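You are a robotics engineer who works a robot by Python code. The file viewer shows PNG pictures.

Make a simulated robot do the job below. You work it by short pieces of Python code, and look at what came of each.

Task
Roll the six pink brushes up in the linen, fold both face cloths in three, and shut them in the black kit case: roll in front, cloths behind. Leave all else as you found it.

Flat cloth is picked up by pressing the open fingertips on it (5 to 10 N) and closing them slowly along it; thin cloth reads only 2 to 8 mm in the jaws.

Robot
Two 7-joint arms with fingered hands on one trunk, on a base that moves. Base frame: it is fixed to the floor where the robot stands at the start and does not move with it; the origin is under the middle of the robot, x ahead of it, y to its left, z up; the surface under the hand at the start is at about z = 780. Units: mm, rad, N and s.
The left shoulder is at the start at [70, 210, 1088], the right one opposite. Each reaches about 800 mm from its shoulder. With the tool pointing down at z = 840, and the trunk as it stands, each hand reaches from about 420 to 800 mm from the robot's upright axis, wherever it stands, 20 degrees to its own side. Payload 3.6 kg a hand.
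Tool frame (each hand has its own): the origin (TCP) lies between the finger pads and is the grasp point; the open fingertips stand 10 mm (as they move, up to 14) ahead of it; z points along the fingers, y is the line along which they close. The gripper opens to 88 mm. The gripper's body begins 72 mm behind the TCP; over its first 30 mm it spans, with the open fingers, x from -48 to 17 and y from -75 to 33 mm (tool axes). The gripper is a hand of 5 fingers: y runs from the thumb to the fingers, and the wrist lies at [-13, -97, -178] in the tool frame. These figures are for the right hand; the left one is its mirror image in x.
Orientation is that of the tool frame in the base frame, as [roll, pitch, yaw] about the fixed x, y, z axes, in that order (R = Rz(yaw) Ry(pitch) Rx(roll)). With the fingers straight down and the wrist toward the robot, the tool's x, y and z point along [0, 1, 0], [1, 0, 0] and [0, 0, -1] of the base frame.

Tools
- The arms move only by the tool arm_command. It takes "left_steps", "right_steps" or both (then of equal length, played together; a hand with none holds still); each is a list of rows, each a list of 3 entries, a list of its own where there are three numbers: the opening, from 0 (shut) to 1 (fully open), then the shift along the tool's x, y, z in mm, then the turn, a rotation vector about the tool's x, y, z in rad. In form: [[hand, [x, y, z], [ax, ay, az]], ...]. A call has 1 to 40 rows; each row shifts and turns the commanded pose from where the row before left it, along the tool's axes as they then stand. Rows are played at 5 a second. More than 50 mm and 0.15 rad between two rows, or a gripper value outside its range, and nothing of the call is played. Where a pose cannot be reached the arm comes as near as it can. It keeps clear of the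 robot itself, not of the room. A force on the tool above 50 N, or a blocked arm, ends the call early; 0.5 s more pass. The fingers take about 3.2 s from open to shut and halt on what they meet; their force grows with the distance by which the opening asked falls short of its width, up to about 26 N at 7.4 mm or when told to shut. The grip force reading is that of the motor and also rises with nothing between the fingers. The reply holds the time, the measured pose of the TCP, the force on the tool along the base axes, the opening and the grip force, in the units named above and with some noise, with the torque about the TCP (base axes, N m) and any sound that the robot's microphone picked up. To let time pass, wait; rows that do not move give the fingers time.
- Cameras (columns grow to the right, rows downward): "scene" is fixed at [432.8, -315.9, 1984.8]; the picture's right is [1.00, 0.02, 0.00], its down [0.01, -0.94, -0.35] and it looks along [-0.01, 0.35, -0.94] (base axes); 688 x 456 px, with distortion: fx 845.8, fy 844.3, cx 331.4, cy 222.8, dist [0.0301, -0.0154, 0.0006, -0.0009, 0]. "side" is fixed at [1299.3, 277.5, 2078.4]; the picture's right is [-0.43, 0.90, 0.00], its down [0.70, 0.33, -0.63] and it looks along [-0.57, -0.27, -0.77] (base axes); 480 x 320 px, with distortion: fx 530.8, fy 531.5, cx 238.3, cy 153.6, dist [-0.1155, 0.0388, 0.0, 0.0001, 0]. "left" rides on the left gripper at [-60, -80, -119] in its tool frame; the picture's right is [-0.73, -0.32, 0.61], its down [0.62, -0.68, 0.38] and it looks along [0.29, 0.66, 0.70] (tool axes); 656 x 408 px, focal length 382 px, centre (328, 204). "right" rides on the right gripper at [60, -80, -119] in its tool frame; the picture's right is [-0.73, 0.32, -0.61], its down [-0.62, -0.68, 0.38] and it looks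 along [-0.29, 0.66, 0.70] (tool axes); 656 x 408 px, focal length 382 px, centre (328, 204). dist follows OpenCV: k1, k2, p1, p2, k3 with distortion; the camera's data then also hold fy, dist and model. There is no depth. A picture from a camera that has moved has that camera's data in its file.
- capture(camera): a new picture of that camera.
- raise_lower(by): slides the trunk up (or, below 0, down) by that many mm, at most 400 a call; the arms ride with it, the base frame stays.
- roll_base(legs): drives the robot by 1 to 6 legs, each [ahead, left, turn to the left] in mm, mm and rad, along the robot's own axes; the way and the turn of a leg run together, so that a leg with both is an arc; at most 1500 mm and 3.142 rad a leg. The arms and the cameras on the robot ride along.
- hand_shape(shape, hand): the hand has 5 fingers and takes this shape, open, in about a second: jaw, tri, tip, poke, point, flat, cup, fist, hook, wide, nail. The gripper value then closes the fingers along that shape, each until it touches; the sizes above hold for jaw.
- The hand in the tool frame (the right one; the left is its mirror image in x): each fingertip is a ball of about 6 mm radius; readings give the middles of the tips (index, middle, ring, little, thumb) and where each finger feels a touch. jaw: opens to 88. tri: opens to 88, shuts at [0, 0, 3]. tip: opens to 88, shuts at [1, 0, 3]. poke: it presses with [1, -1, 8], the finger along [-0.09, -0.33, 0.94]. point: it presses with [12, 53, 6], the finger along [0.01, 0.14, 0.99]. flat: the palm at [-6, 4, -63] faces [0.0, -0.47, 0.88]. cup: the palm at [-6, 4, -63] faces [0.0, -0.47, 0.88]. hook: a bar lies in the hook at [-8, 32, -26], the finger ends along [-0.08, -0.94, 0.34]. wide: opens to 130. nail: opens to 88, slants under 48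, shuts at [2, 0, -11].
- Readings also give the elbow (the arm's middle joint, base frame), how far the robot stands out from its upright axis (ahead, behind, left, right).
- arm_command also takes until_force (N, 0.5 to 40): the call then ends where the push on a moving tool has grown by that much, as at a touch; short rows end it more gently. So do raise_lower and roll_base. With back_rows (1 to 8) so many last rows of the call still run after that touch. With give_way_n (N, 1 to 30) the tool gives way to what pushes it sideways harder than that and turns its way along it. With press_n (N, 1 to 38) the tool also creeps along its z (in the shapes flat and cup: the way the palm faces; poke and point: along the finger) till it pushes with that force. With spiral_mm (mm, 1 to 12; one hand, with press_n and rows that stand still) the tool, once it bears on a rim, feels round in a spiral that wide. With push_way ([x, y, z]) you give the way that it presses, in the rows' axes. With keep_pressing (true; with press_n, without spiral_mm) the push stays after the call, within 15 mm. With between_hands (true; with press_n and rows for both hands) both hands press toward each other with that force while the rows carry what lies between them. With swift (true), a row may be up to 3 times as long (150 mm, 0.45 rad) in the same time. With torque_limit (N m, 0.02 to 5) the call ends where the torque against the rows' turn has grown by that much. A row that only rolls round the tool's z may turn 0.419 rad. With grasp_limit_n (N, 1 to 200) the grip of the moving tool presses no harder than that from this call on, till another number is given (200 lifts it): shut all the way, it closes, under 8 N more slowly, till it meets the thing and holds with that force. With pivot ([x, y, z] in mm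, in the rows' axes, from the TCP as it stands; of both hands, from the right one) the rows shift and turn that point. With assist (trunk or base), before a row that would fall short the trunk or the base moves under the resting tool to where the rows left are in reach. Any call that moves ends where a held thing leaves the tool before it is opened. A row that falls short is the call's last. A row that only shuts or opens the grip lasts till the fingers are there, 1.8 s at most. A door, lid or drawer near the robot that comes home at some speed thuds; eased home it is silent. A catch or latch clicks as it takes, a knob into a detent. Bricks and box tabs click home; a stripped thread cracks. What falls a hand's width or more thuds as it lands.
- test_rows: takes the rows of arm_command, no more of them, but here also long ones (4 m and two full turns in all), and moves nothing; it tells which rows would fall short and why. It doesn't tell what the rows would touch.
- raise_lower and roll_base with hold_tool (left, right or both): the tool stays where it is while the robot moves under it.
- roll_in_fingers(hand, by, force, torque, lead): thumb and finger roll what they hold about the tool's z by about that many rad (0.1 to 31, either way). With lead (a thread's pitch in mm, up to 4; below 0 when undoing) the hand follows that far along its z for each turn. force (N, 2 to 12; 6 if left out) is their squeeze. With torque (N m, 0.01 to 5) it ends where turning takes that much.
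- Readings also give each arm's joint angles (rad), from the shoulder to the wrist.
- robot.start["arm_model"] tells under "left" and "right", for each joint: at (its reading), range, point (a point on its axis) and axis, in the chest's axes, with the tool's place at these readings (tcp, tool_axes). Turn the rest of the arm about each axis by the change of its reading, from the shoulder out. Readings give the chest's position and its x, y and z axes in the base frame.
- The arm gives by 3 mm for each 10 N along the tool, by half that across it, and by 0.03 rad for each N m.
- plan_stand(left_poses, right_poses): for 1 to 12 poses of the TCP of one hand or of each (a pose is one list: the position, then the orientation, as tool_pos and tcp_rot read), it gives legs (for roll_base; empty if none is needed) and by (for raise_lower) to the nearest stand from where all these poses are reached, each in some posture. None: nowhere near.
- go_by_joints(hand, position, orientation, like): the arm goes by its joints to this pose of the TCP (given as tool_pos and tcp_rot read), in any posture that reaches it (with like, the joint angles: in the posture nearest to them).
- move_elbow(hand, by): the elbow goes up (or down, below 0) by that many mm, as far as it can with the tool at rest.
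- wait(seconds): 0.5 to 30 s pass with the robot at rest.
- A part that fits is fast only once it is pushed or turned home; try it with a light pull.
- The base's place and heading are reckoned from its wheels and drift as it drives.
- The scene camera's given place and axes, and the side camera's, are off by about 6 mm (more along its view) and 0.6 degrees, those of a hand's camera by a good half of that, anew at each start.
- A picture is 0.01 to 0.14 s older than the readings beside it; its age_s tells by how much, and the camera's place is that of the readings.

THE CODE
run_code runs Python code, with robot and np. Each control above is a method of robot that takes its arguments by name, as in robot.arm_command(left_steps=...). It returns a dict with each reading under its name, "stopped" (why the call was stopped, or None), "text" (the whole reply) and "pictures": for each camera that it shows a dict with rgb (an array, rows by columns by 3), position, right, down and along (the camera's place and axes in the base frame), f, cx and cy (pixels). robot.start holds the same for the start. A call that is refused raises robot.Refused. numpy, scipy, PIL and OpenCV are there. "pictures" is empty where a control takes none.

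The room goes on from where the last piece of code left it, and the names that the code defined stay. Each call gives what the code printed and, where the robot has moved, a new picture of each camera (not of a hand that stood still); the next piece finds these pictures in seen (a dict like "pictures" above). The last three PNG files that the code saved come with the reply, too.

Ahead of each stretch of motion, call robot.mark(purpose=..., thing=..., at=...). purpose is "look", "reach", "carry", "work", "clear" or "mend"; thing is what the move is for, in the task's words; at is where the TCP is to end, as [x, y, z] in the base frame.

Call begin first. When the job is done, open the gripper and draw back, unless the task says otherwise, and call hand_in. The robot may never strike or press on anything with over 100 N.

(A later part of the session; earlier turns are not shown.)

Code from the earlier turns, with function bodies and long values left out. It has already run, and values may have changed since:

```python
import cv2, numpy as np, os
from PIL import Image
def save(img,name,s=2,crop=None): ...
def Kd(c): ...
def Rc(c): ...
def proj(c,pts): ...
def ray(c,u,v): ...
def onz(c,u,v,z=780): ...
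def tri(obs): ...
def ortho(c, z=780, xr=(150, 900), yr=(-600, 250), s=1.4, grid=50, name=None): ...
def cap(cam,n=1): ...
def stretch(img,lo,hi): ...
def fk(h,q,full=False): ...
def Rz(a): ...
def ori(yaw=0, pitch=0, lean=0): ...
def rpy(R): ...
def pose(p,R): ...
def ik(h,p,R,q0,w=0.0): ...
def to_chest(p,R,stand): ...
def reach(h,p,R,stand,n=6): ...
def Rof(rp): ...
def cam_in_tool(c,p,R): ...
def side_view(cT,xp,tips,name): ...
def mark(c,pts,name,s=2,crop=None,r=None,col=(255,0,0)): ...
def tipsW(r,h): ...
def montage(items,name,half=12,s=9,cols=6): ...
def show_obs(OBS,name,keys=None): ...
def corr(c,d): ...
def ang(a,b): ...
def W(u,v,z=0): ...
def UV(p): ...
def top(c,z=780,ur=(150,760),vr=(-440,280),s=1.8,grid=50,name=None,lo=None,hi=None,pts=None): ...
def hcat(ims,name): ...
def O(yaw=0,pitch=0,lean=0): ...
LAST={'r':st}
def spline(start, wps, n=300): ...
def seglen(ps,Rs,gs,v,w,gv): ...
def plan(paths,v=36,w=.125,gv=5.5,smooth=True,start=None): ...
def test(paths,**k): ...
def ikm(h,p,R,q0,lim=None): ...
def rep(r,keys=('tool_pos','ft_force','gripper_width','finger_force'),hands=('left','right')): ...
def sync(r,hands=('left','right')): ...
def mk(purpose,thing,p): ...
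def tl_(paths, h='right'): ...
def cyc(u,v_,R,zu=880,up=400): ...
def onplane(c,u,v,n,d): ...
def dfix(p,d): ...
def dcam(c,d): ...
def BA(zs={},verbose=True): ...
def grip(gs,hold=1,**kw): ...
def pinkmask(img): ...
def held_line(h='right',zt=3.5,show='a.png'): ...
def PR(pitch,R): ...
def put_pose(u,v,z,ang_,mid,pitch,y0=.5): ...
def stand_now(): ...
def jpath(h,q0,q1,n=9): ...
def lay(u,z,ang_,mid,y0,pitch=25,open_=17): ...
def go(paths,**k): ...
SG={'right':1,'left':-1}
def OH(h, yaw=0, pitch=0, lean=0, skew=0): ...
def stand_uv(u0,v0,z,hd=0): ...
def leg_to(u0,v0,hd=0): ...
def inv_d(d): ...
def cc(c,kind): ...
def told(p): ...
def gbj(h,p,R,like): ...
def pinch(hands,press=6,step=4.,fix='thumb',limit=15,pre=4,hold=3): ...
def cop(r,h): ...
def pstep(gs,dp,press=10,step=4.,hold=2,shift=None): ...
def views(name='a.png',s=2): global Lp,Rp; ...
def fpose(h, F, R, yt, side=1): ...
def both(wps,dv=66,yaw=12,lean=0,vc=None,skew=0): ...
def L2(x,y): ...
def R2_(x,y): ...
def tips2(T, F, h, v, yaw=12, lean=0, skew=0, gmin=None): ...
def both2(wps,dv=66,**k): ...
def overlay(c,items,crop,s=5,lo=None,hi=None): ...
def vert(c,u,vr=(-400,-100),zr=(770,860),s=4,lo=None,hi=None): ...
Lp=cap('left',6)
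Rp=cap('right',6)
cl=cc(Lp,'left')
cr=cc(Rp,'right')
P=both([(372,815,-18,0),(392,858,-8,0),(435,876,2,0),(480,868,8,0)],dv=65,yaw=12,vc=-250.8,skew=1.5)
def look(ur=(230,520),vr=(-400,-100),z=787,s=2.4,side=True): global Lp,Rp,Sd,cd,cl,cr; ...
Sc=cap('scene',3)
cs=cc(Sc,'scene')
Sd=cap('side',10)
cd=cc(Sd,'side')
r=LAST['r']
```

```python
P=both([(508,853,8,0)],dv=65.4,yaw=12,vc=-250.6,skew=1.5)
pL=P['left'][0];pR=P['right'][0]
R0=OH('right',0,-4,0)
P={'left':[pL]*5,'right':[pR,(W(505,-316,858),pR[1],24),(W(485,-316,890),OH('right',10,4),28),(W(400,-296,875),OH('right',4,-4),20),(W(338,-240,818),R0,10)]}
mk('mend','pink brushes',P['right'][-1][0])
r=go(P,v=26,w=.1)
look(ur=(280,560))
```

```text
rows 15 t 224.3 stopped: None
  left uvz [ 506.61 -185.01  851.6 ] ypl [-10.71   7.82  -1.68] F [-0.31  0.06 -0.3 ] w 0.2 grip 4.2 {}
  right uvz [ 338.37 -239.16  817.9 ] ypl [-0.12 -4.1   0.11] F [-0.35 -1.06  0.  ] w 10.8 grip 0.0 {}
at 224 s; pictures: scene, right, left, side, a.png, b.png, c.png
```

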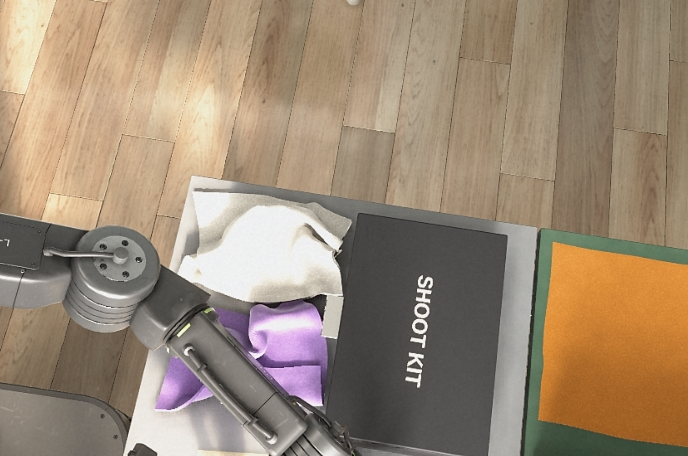

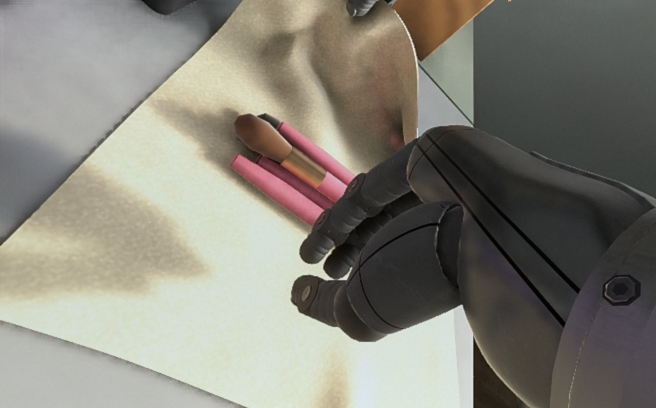

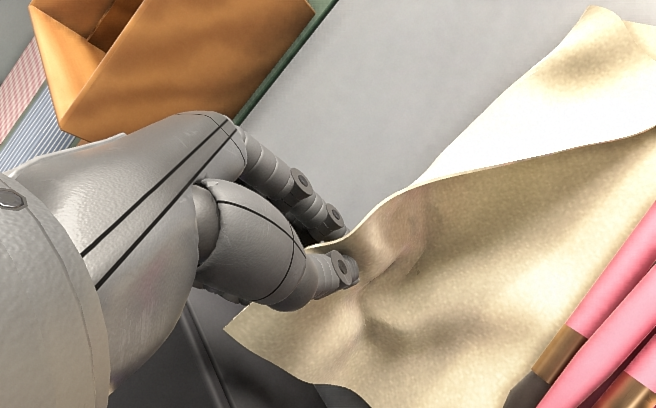

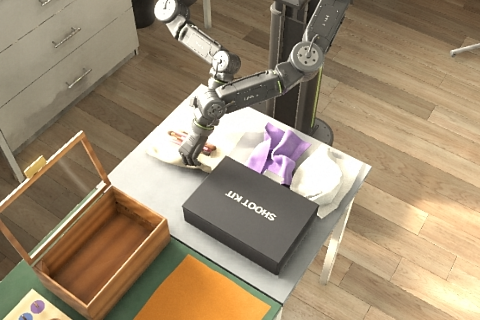

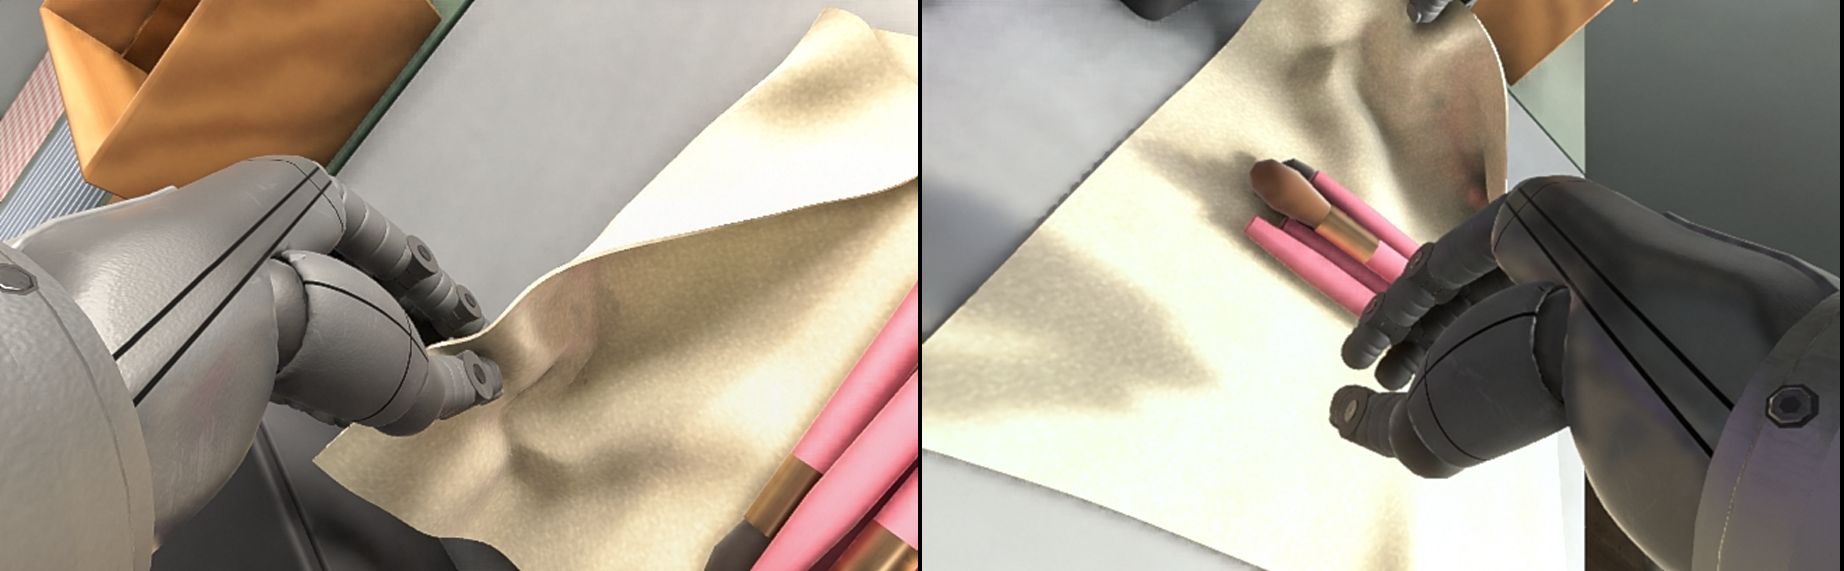

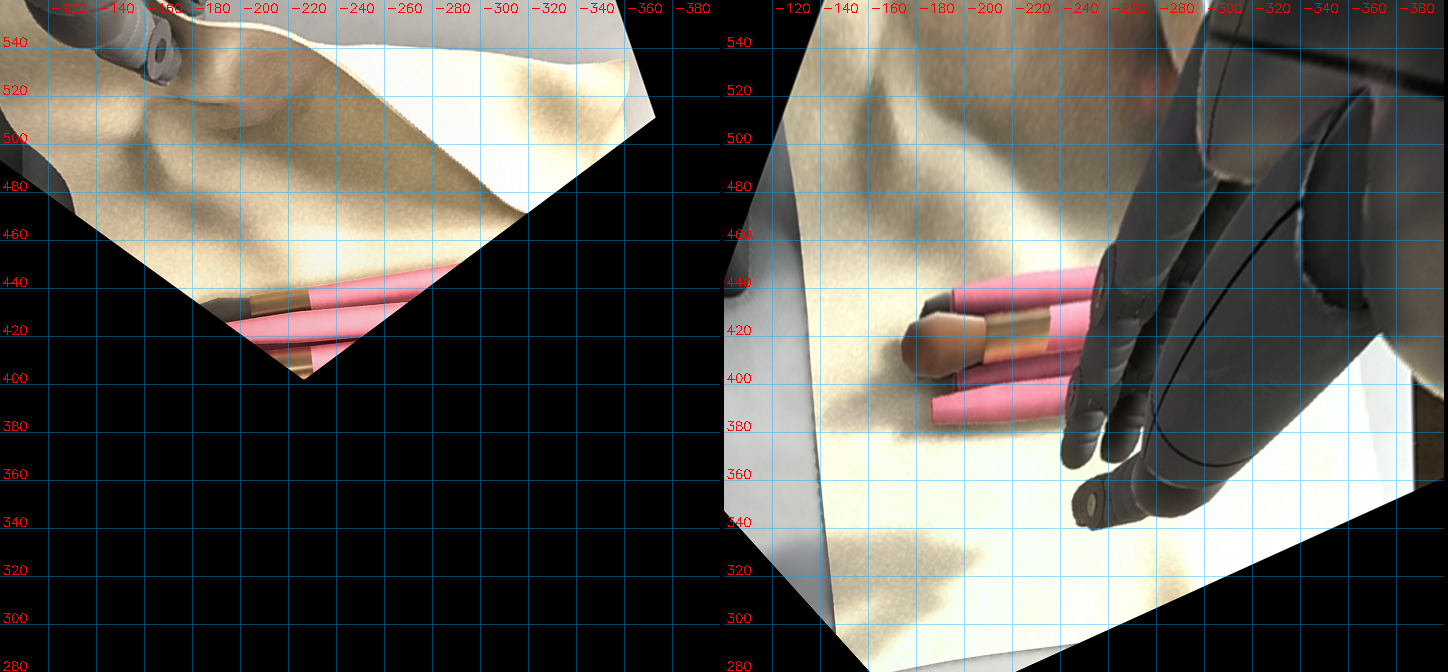

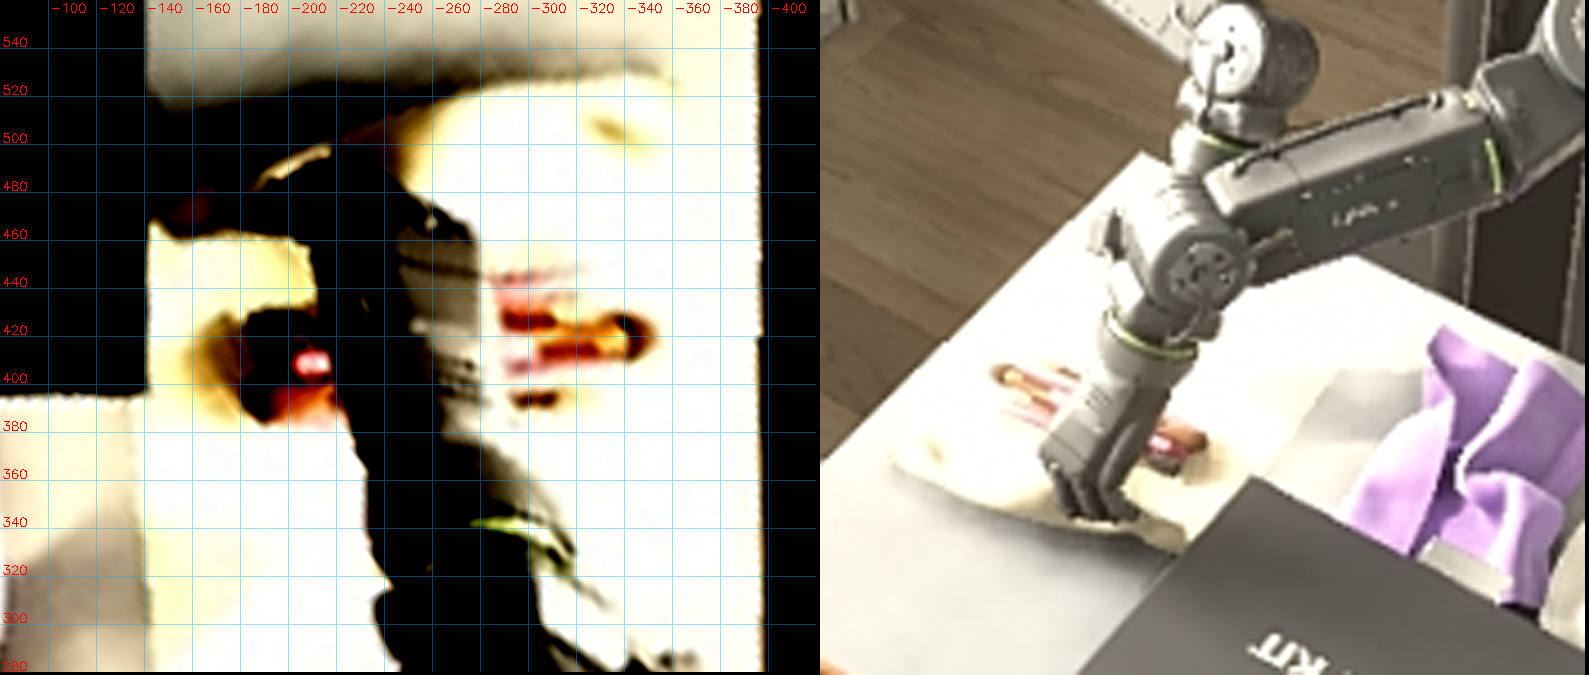

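```python
Lp=cap('left',5);Rp=cap('right',5);cl=cc(Lp,'left');cr=cc(Rp,'right')
Lpts=[(372,207),(390,195),(410,187),(450,177),(500,165),(550,154),(600,143),(640,134),(655,128)]
def epi(c1,pts,c2,zs=(781,790,800,810,820,830,840,850,860)):
    im=cv2.resize(c2['rgb'],None,fx=2,fy=2,interpolation=cv2.INTER_CUBIC)
    for i,(x,y) in enumerate(pts):
        P_=np.array([onz(c1,x,y,z) for z in zs]);q=proj(c2,P_)*2
        for z,(a,b) in zip(zs,q):
            if abs(a)<5000: cv2.circle(im,(int(a),int(b)),2,(255,0,0) if z!=800 else (0,0,255),-1)
        cv2.putText(im,str(i),(int(q[0,0])+4,int(q[0,1])),0,.5,(0,120,0),1)
        print(i,UV(P_[0]),UV(P_[2]),UV(P_[6]))
    return im
im=epi(cl,Lpts,cr)
a=cv2.resize(Lp['rgb'],None,fx=2,fy=2,interpolation=cv2.INTER_CUBIC)
for x,y in Lpts: cv2.circle(a,(2*x,2*y),3,(255,0,0),1)
hcat([a[:,600:],im[:,300:1100]],'a.png')
Sd=cap('side',12);cd=cc(Sd,'side')
Image.fromarray(cv2.resize(stretch(Sd['rgb'][105:180,135:240],190,255),None,fx=12,fy=12,interpolation=cv2.INTER_CUBIC)).save('b.png')
```

```text
0 [ 555.38 -205.04  781.  ] [ 543.74 -206.93  800.  ] [ 519.24 -210.89  840.  ]
1 [ 551.52 -218.2   781.  ] [ 540.24 -218.87  800.  ] [ 516.49 -220.28  840.  ]
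2 [ 544.9  -229.85  781.  ] [ 534.23 -229.45  800.  ] [ 511.77 -228.6   840.  ]
3 [ 530.01 -248.86  781.  ] [ 520.71 -246.7   800.  ] [ 501.13 -242.16  840.  ]
4 [ 513.19 -269.84  781.  ] [ 505.44 -265.75  800.  ] [ 489.13 -257.13  840.  ]
5 [ 497.93 -288.02  781.  ] [ 491.58 -282.25  800.  ] [ 478.24 -270.11  840.  ]
6 [ 484.32 -304.22  781.  ] [ 479.23 -296.96  800.  ] [ 468.52 -281.68  840.  ]
7 [ 474.51 -316.05  781.  ] [ 470.33 -307.7   800.  ] [ 461.52 -290.12  840.  ]
8 [ 471.83 -321.3   781.  ] [ 467.89 -312.46  800.  ] [ 459.61 -293.86  840.  ]
at 224 s; pictures: a.png, b.png
```

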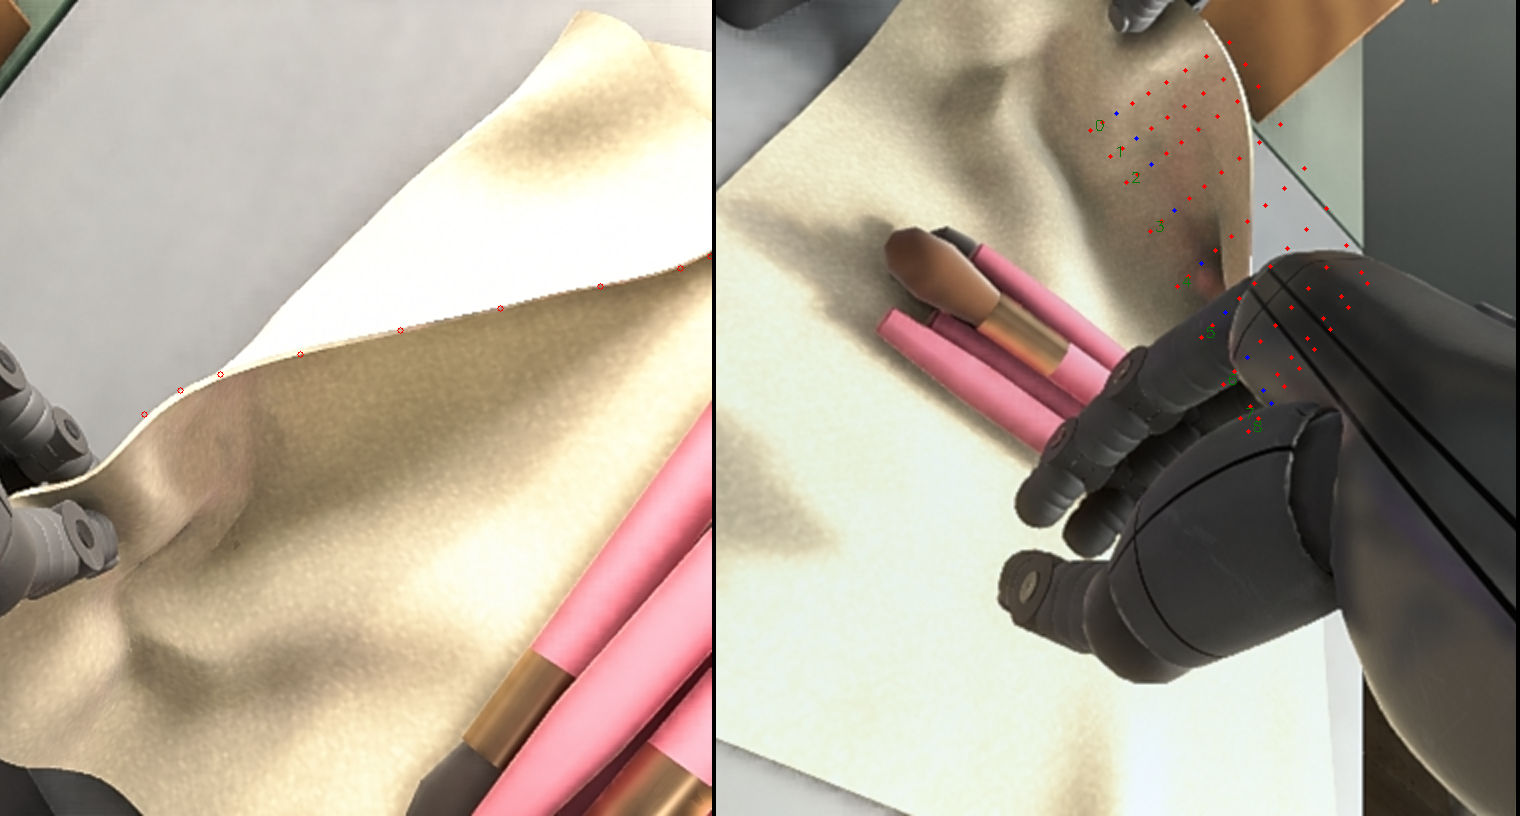

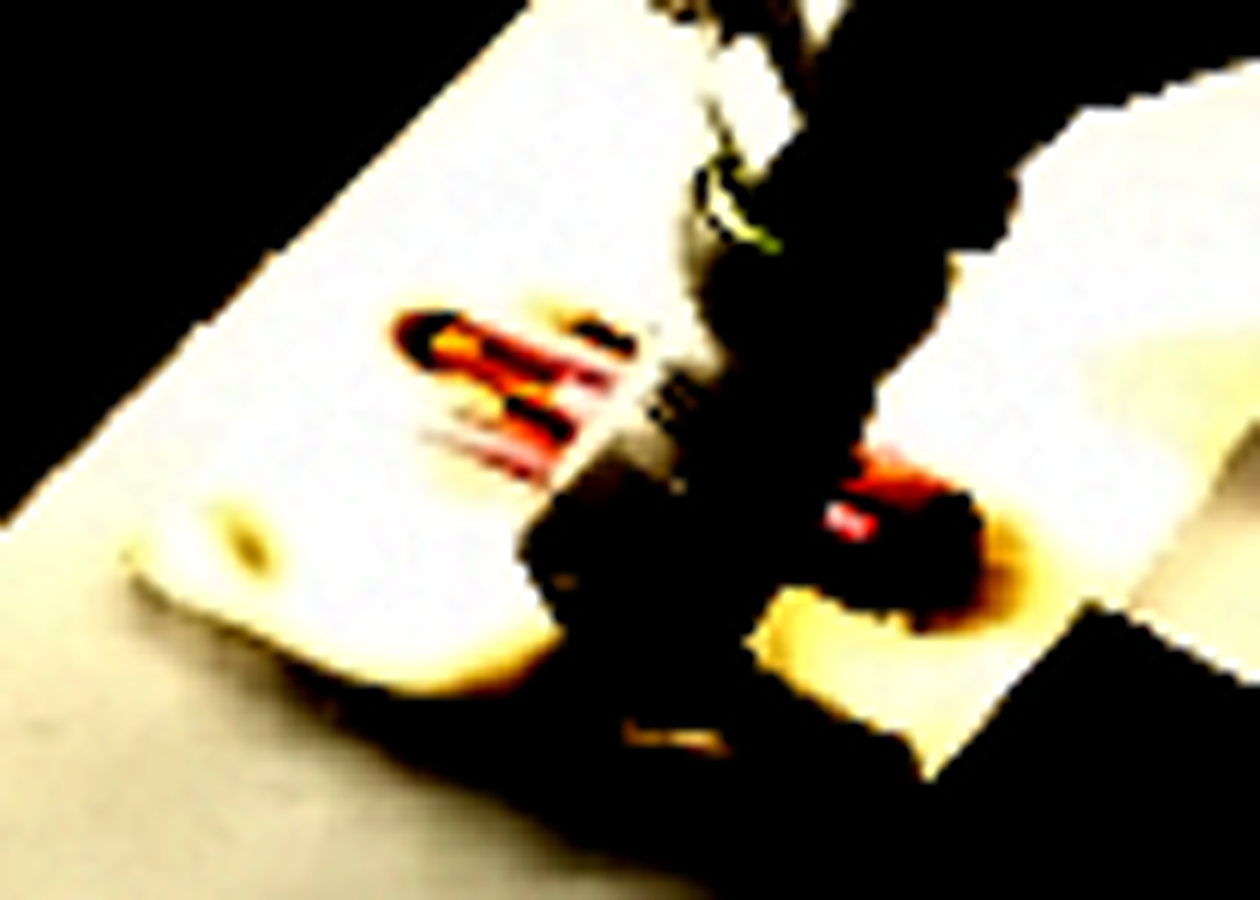

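```python
SK=6.
def tp(T,F,h,v,yaw=0,lean=0,skew=None):
    # like tips2, but v is where the hand's middle stands and the line thumb-fingers runs along the skewed u
    skew=SK if skew is None else skew
    T=np.array(T,float);F=np.array(F,float);d=F-T;L=np.linalg.norm(d)/np.cos(np.radians(yaw));pt=np.degrees(np.arctan2(-d[1],d[0]))
    R=OH(h,yaw,pt,lean,skew);m=(T+F)/2
    return W(m[0],v+(m[0]-400)*np.tan(np.radians(skew)),m[1])-R@np.array([-SG[h]*1.,0,2.8]),R,float(np.clip(L-12,0,88))
P={'left':[(W(497,-208,883),OH('left',12,4,0,3),0)],'right':[tp((345,791),(369,795),'right',-248)]}
mk('mend','pink brushes',P['right'][-1][0])
r=go(P,v=9,w=.06)
look(ur=(280,560),side=False)
print(np.round([UV(x) for x in tipsW(r,'right')],1))
```

```text
rows 5 t 226.0 stopped: None
  left uvz [ 497.02 -207.93  881.9 ] ypl [-9.22  3.99 -0.8 ] F [ 0.41 -0.04 -0.7 ] w 0.2 grip 4.4 {}
  right uvz [ 356.66 -250.94  795.8 ] ypl [ 5.82 -9.32  0.17] F [-0.55 -1.8  -0.6 ] w 12.4 grip 0.0 {}
[[ 368.3 -245.3  793.9]
 [ 369.5 -258.6  795.3]
 [ 372.  -272.9  797.9]
 [ 371.9 -285.2  807.9]
 [ 344.9 -251.9  791.6]]
at 226 s; pictures: scene, right, left, side, a.png, b.png
```

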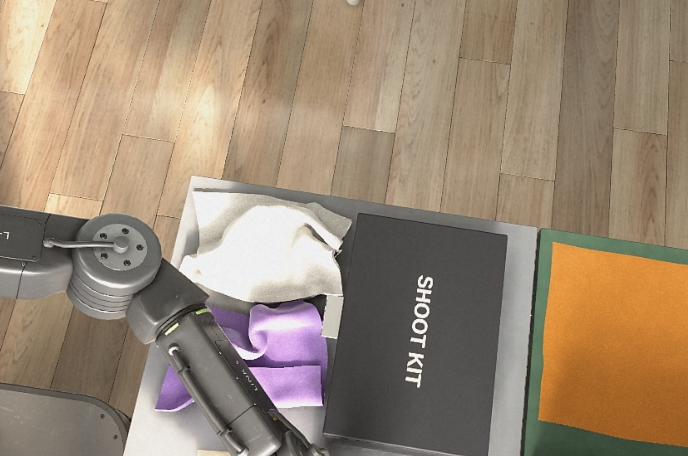

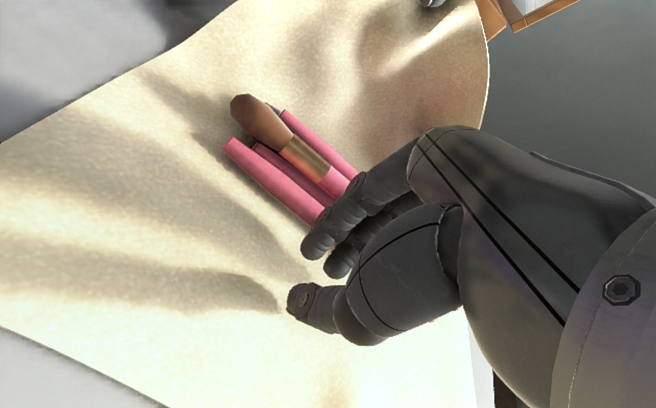

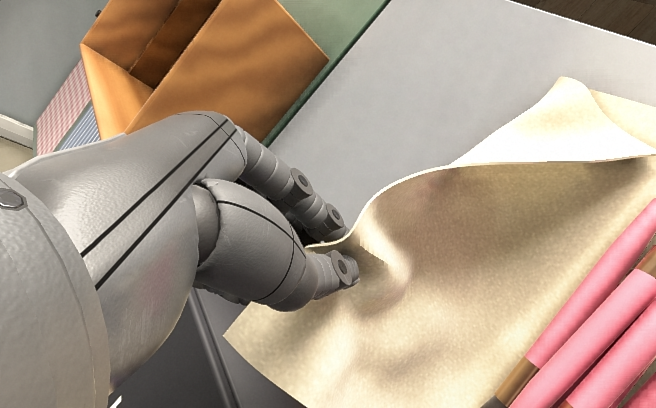

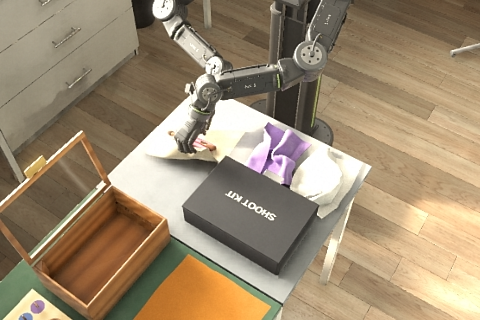

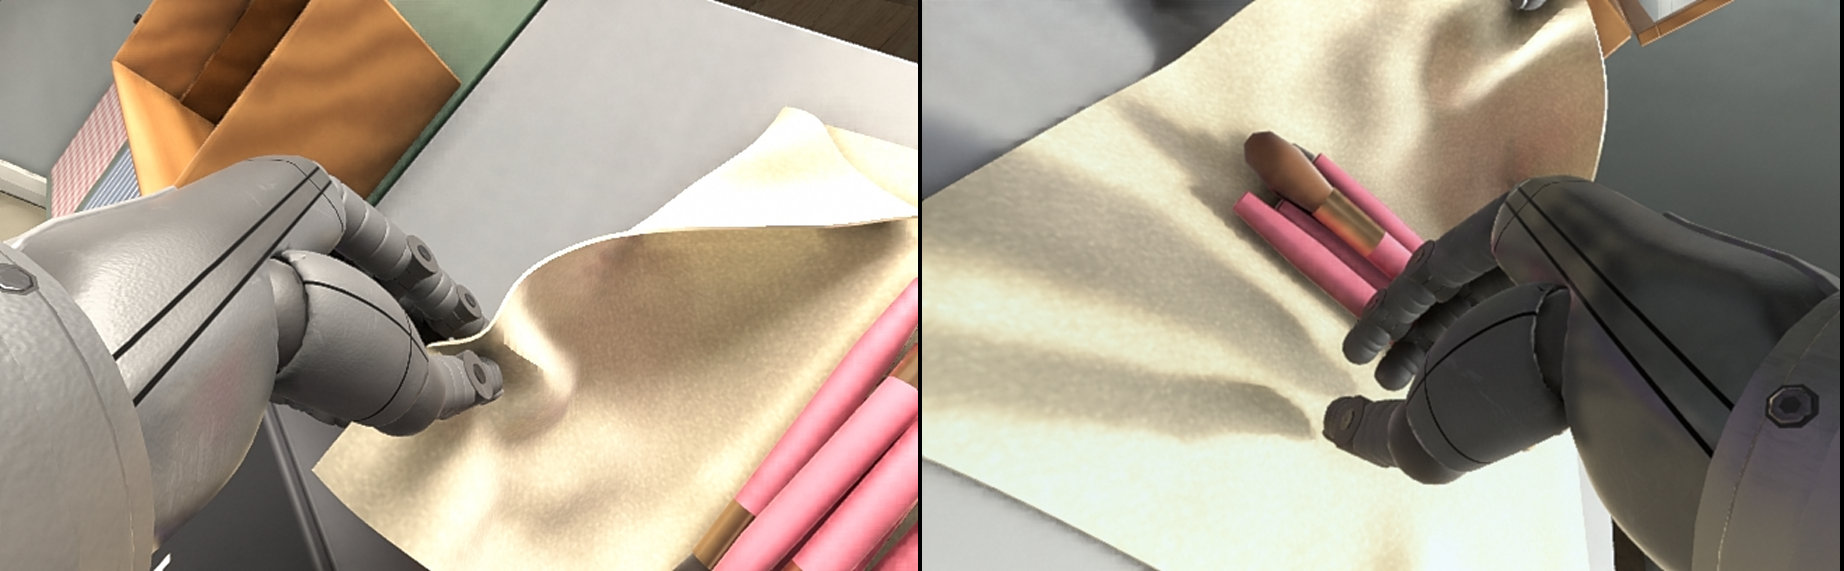

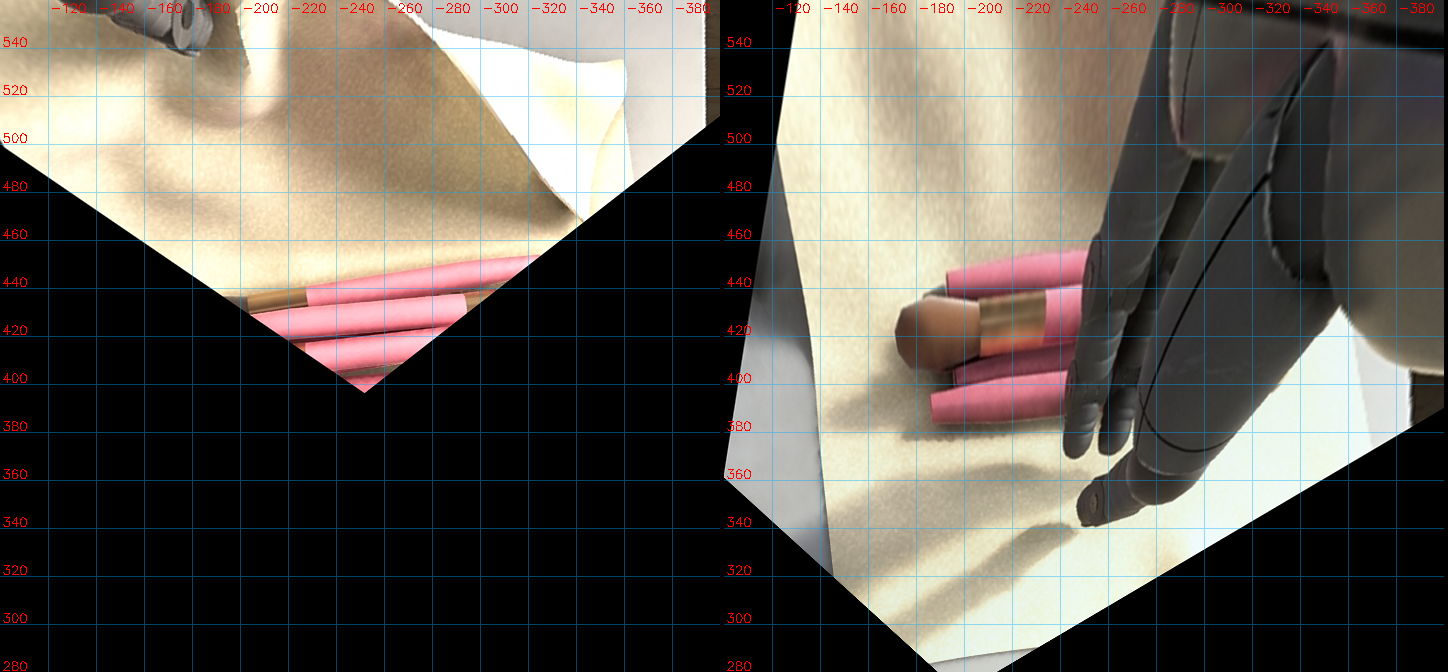

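```python
mk('mend','pink brushes',tp((345,786),(428,790),'right',-248)[0])
r=go({'right':[tp((345,785),(369,789.3),'right',-248)]},v=2.,w=.05,until_force=4)
sync(r,['right']);T=np.array([UV(x) for x in tipsW(r,'right')]);print(T.round(1))
zt=T[4,2]-.8;print(zt)
P={'right':[tp((345,zt),(u,790.6),'right',-248) for u in(378,395,412,428)],
   'left':[(W(497,-208,z),OH('left',12,4,0,3),0) for z in(883,882,874,863)]}
r=go(P,v=9,w=.06,gv=4)
look(ur=(280,560))
print(np.round([UV(x) for x in tipsW(r,'right')],1))
```

```text
rows 3 t 227.4 stopped: stopped in row 3 (right hand): the force on the tool changed by as much as was asked; the commanded pose now lies on the row's line, as far along as the tool got
  right uvz [ 356.59 -250.45  793.3 ] ypl [  5.68 -10.     0.29] F [-0.06 -2.33  0.8 ] w 11.0 grip 0.0 {}
   {'stopped in row 3 (right hand)': "the force on the tool changed by as much as was asked; the commanded pose now lies on the row's line, as far along as the tool got"}
[[ 368.3 -244.8  791.5]
 [ 369.5 -258.1  792.9]
 [ 371.9 -272.4  795.5]
 [ 371.6 -284.8  805.5]
 [ 345.1 -251.4  789.2]]
788.4296014498839
rows 15 t 231.0 stopped: None
  right uvz [ 386.92 -248.45  791.8 ] ypl [ 6.2  -1.81 -0.23] F [-1.19 -0.88 -0.3 ] w 72.7 grip 0.1 {}
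  left uvz [ 496.92 -207.94  862.  ] ypl [-9.33  3.99 -0.69] F [-0.2  -0.03  0.1 ] w 0.2 grip 4.4 {}
[[ 428.2 -239.5  788.3]
 [ 429.7 -253.   790.4]
 [ 431.9 -267.7  792.3]
 [ 428.8 -279.2  805.8]
 [ 344.5 -253.5  786.9]]
at 231 s; pictures: scene, right, left, side, a.png, b.png, c.png
```

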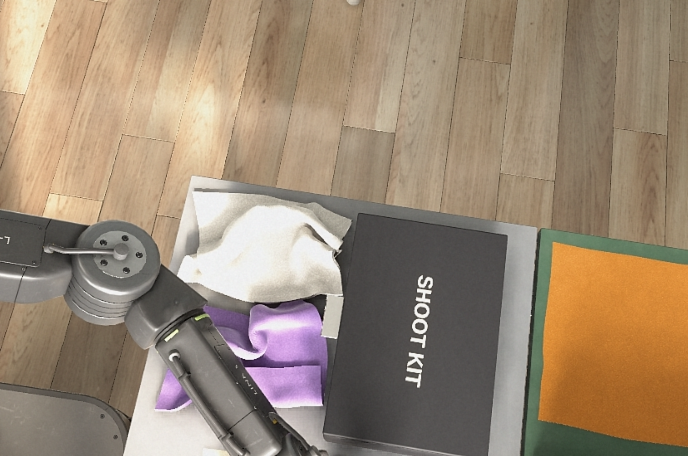

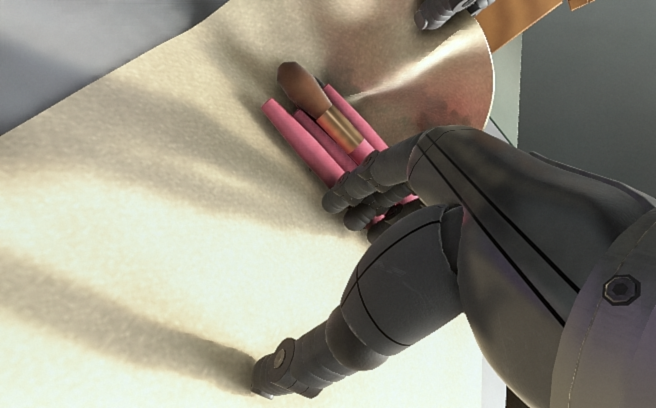

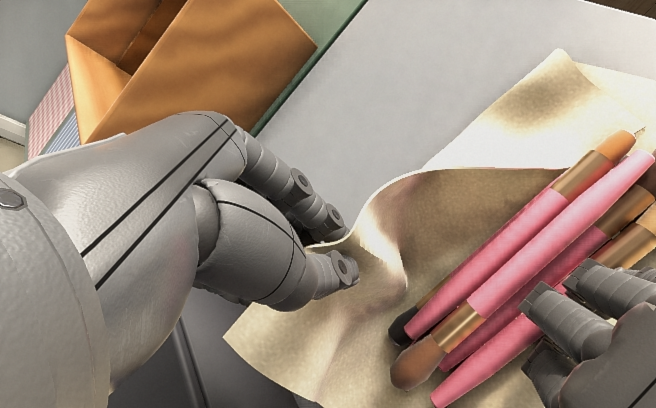

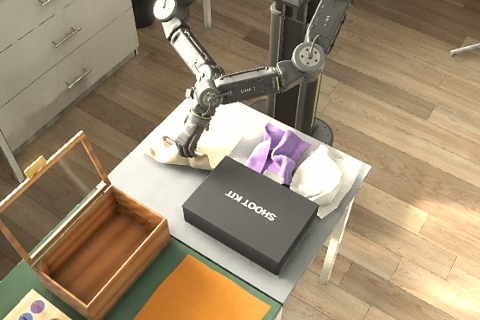

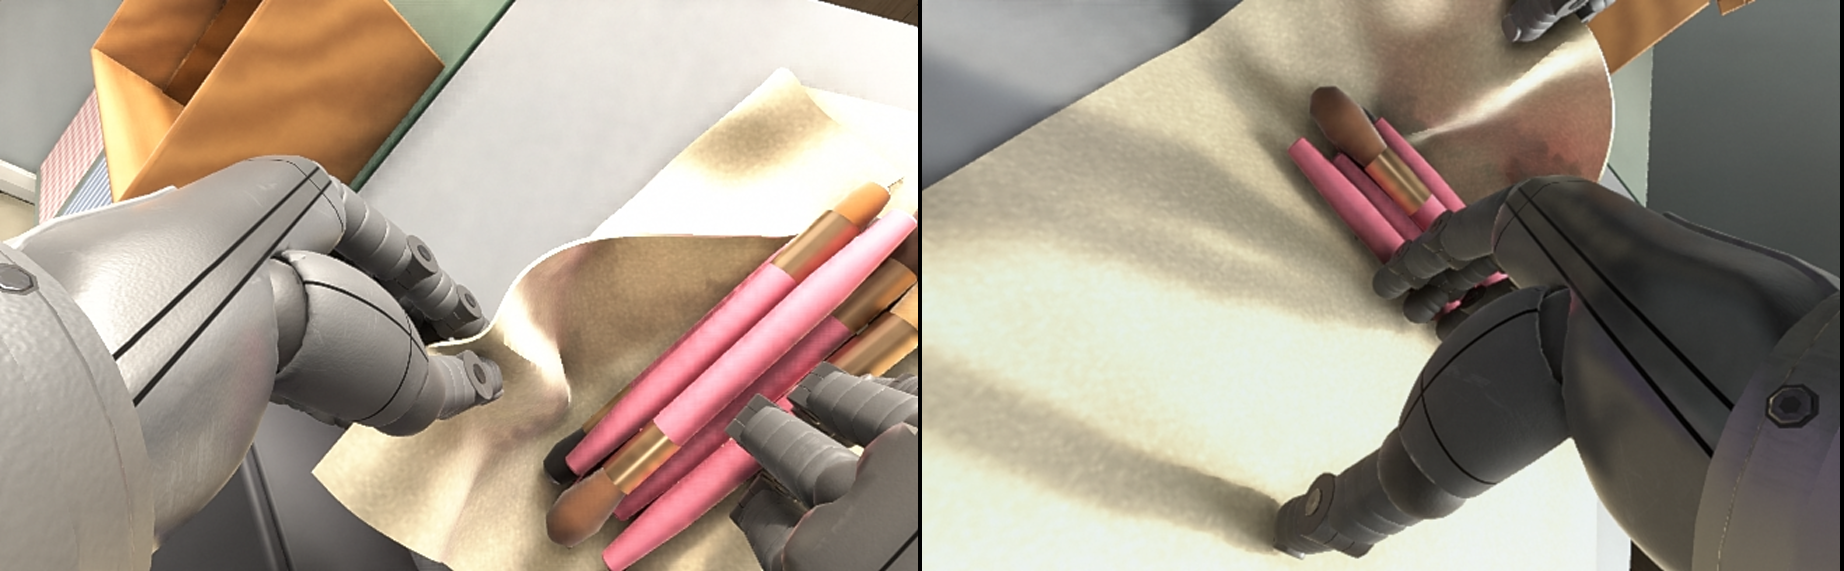

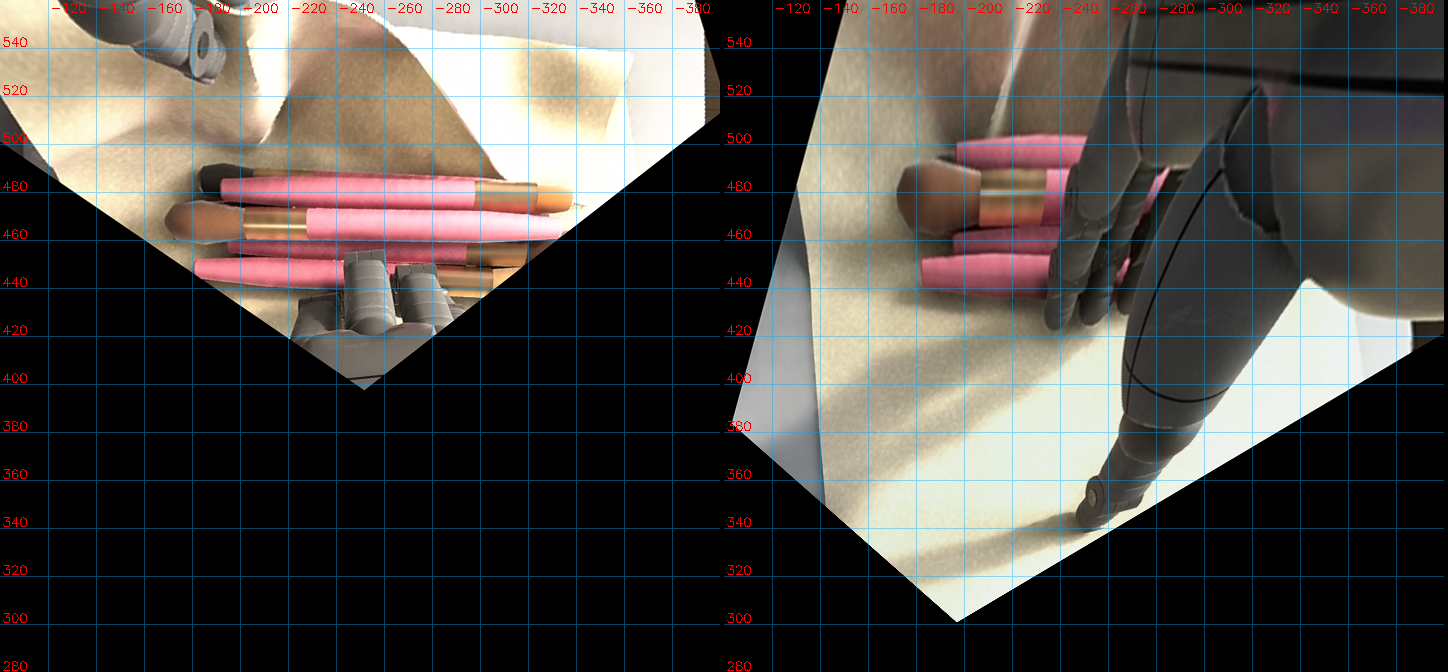

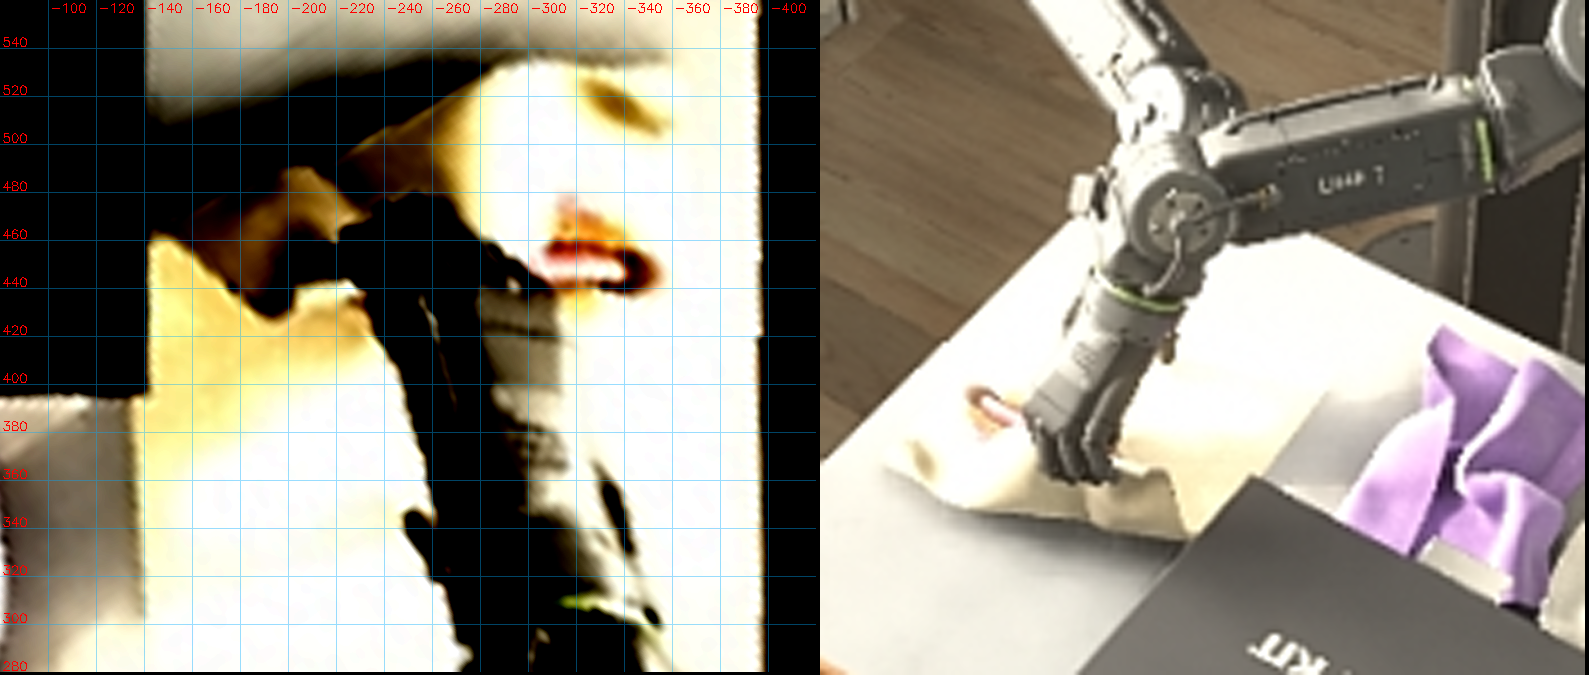

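```python
Lp=cap('left',5);Rp=cap('right',5);cl=cc(Lp,'left');cr=cc(Rp,'right')
Lpts=[(368,200),(390,181),(420,170),(450,168),(480,168),(510,169),(540,168),(565,168),(640,128),(628,135),(650,157)]
im=epi(cl,Lpts,cr)
a=cv2.resize(Lp['rgb'],None,fx=2,fy=2,interpolation=cv2.INTER_CUBIC)
for x,y in Lpts: cv2.circle(a,(2*x,2*y),3,(255,0,0),1)
hcat([a[:,600:],im[:,400:1200]],'a.png')
Image.fromarray(cv2.resize(stretch(Lp['rgb'][30:240,430:656],140,255),None,fx=4.5,fy=4.5,interpolation=cv2.INTER_CUBIC)).save('b.png')
Sc=cap('scene',3);cs=cc(Sc,'scene');print(UV(cl['position']),UV(cr['position']))
Image.fromarray(top(cs,782,(230,420),(-200,-60),4,20)).save('c.png')
```

```text
0 [ 567.   -226.12  781.  ] [ 552.98 -228.36  800.  ] [ 523.45 -233.09  840.  ]
1 [ 564.33 -245.7   781.  ] [ 550.54 -246.18  800.  ] [ 521.53 -247.19  840.  ]
2 [ 552.84 -263.88  781.  ] [ 540.09 -262.72  800.  ] [ 513.25 -260.28  840.  ]
3 [ 537.81 -276.34  781.  ] [ 526.42 -274.05  800.  ] [ 502.43 -269.24  840.  ]
4 [ 523.24 -286.73  781.  ] [ 513.16 -283.51  800.  ] [ 491.94 -276.73  840.  ]
5 [ 509.58 -295.74  781.  ] [ 500.73 -291.71  800.  ] [ 482.11 -283.21  840.  ]
6 [ 497.9  -304.83  781.  ] [ 490.1  -299.97  800.  ] [ 473.69 -289.76  840.  ]
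7 [ 488.59 -311.48  781.  ] [ 481.63 -306.02  800.  ] [ 466.99 -294.54  840.  ]
8 [ 477.22 -345.37  781.  ] [ 471.29 -336.86  800.  ] [ 458.81 -318.95  840.  ]
9 [ 478.73 -340.    781.  ] [ 472.67 -331.97  800.  ] [ 459.9  -315.08  840.  ]
10 [ 464.71 -335.37  781.  ] [ 459.9  -327.76  800.  ] [ 449.8  -311.75  840.  ]
[ 411.46 -251.    991.72] [ 295.48 -197.09  912.51]
at 231 s; pictures: a.png, b.png, c.png
```

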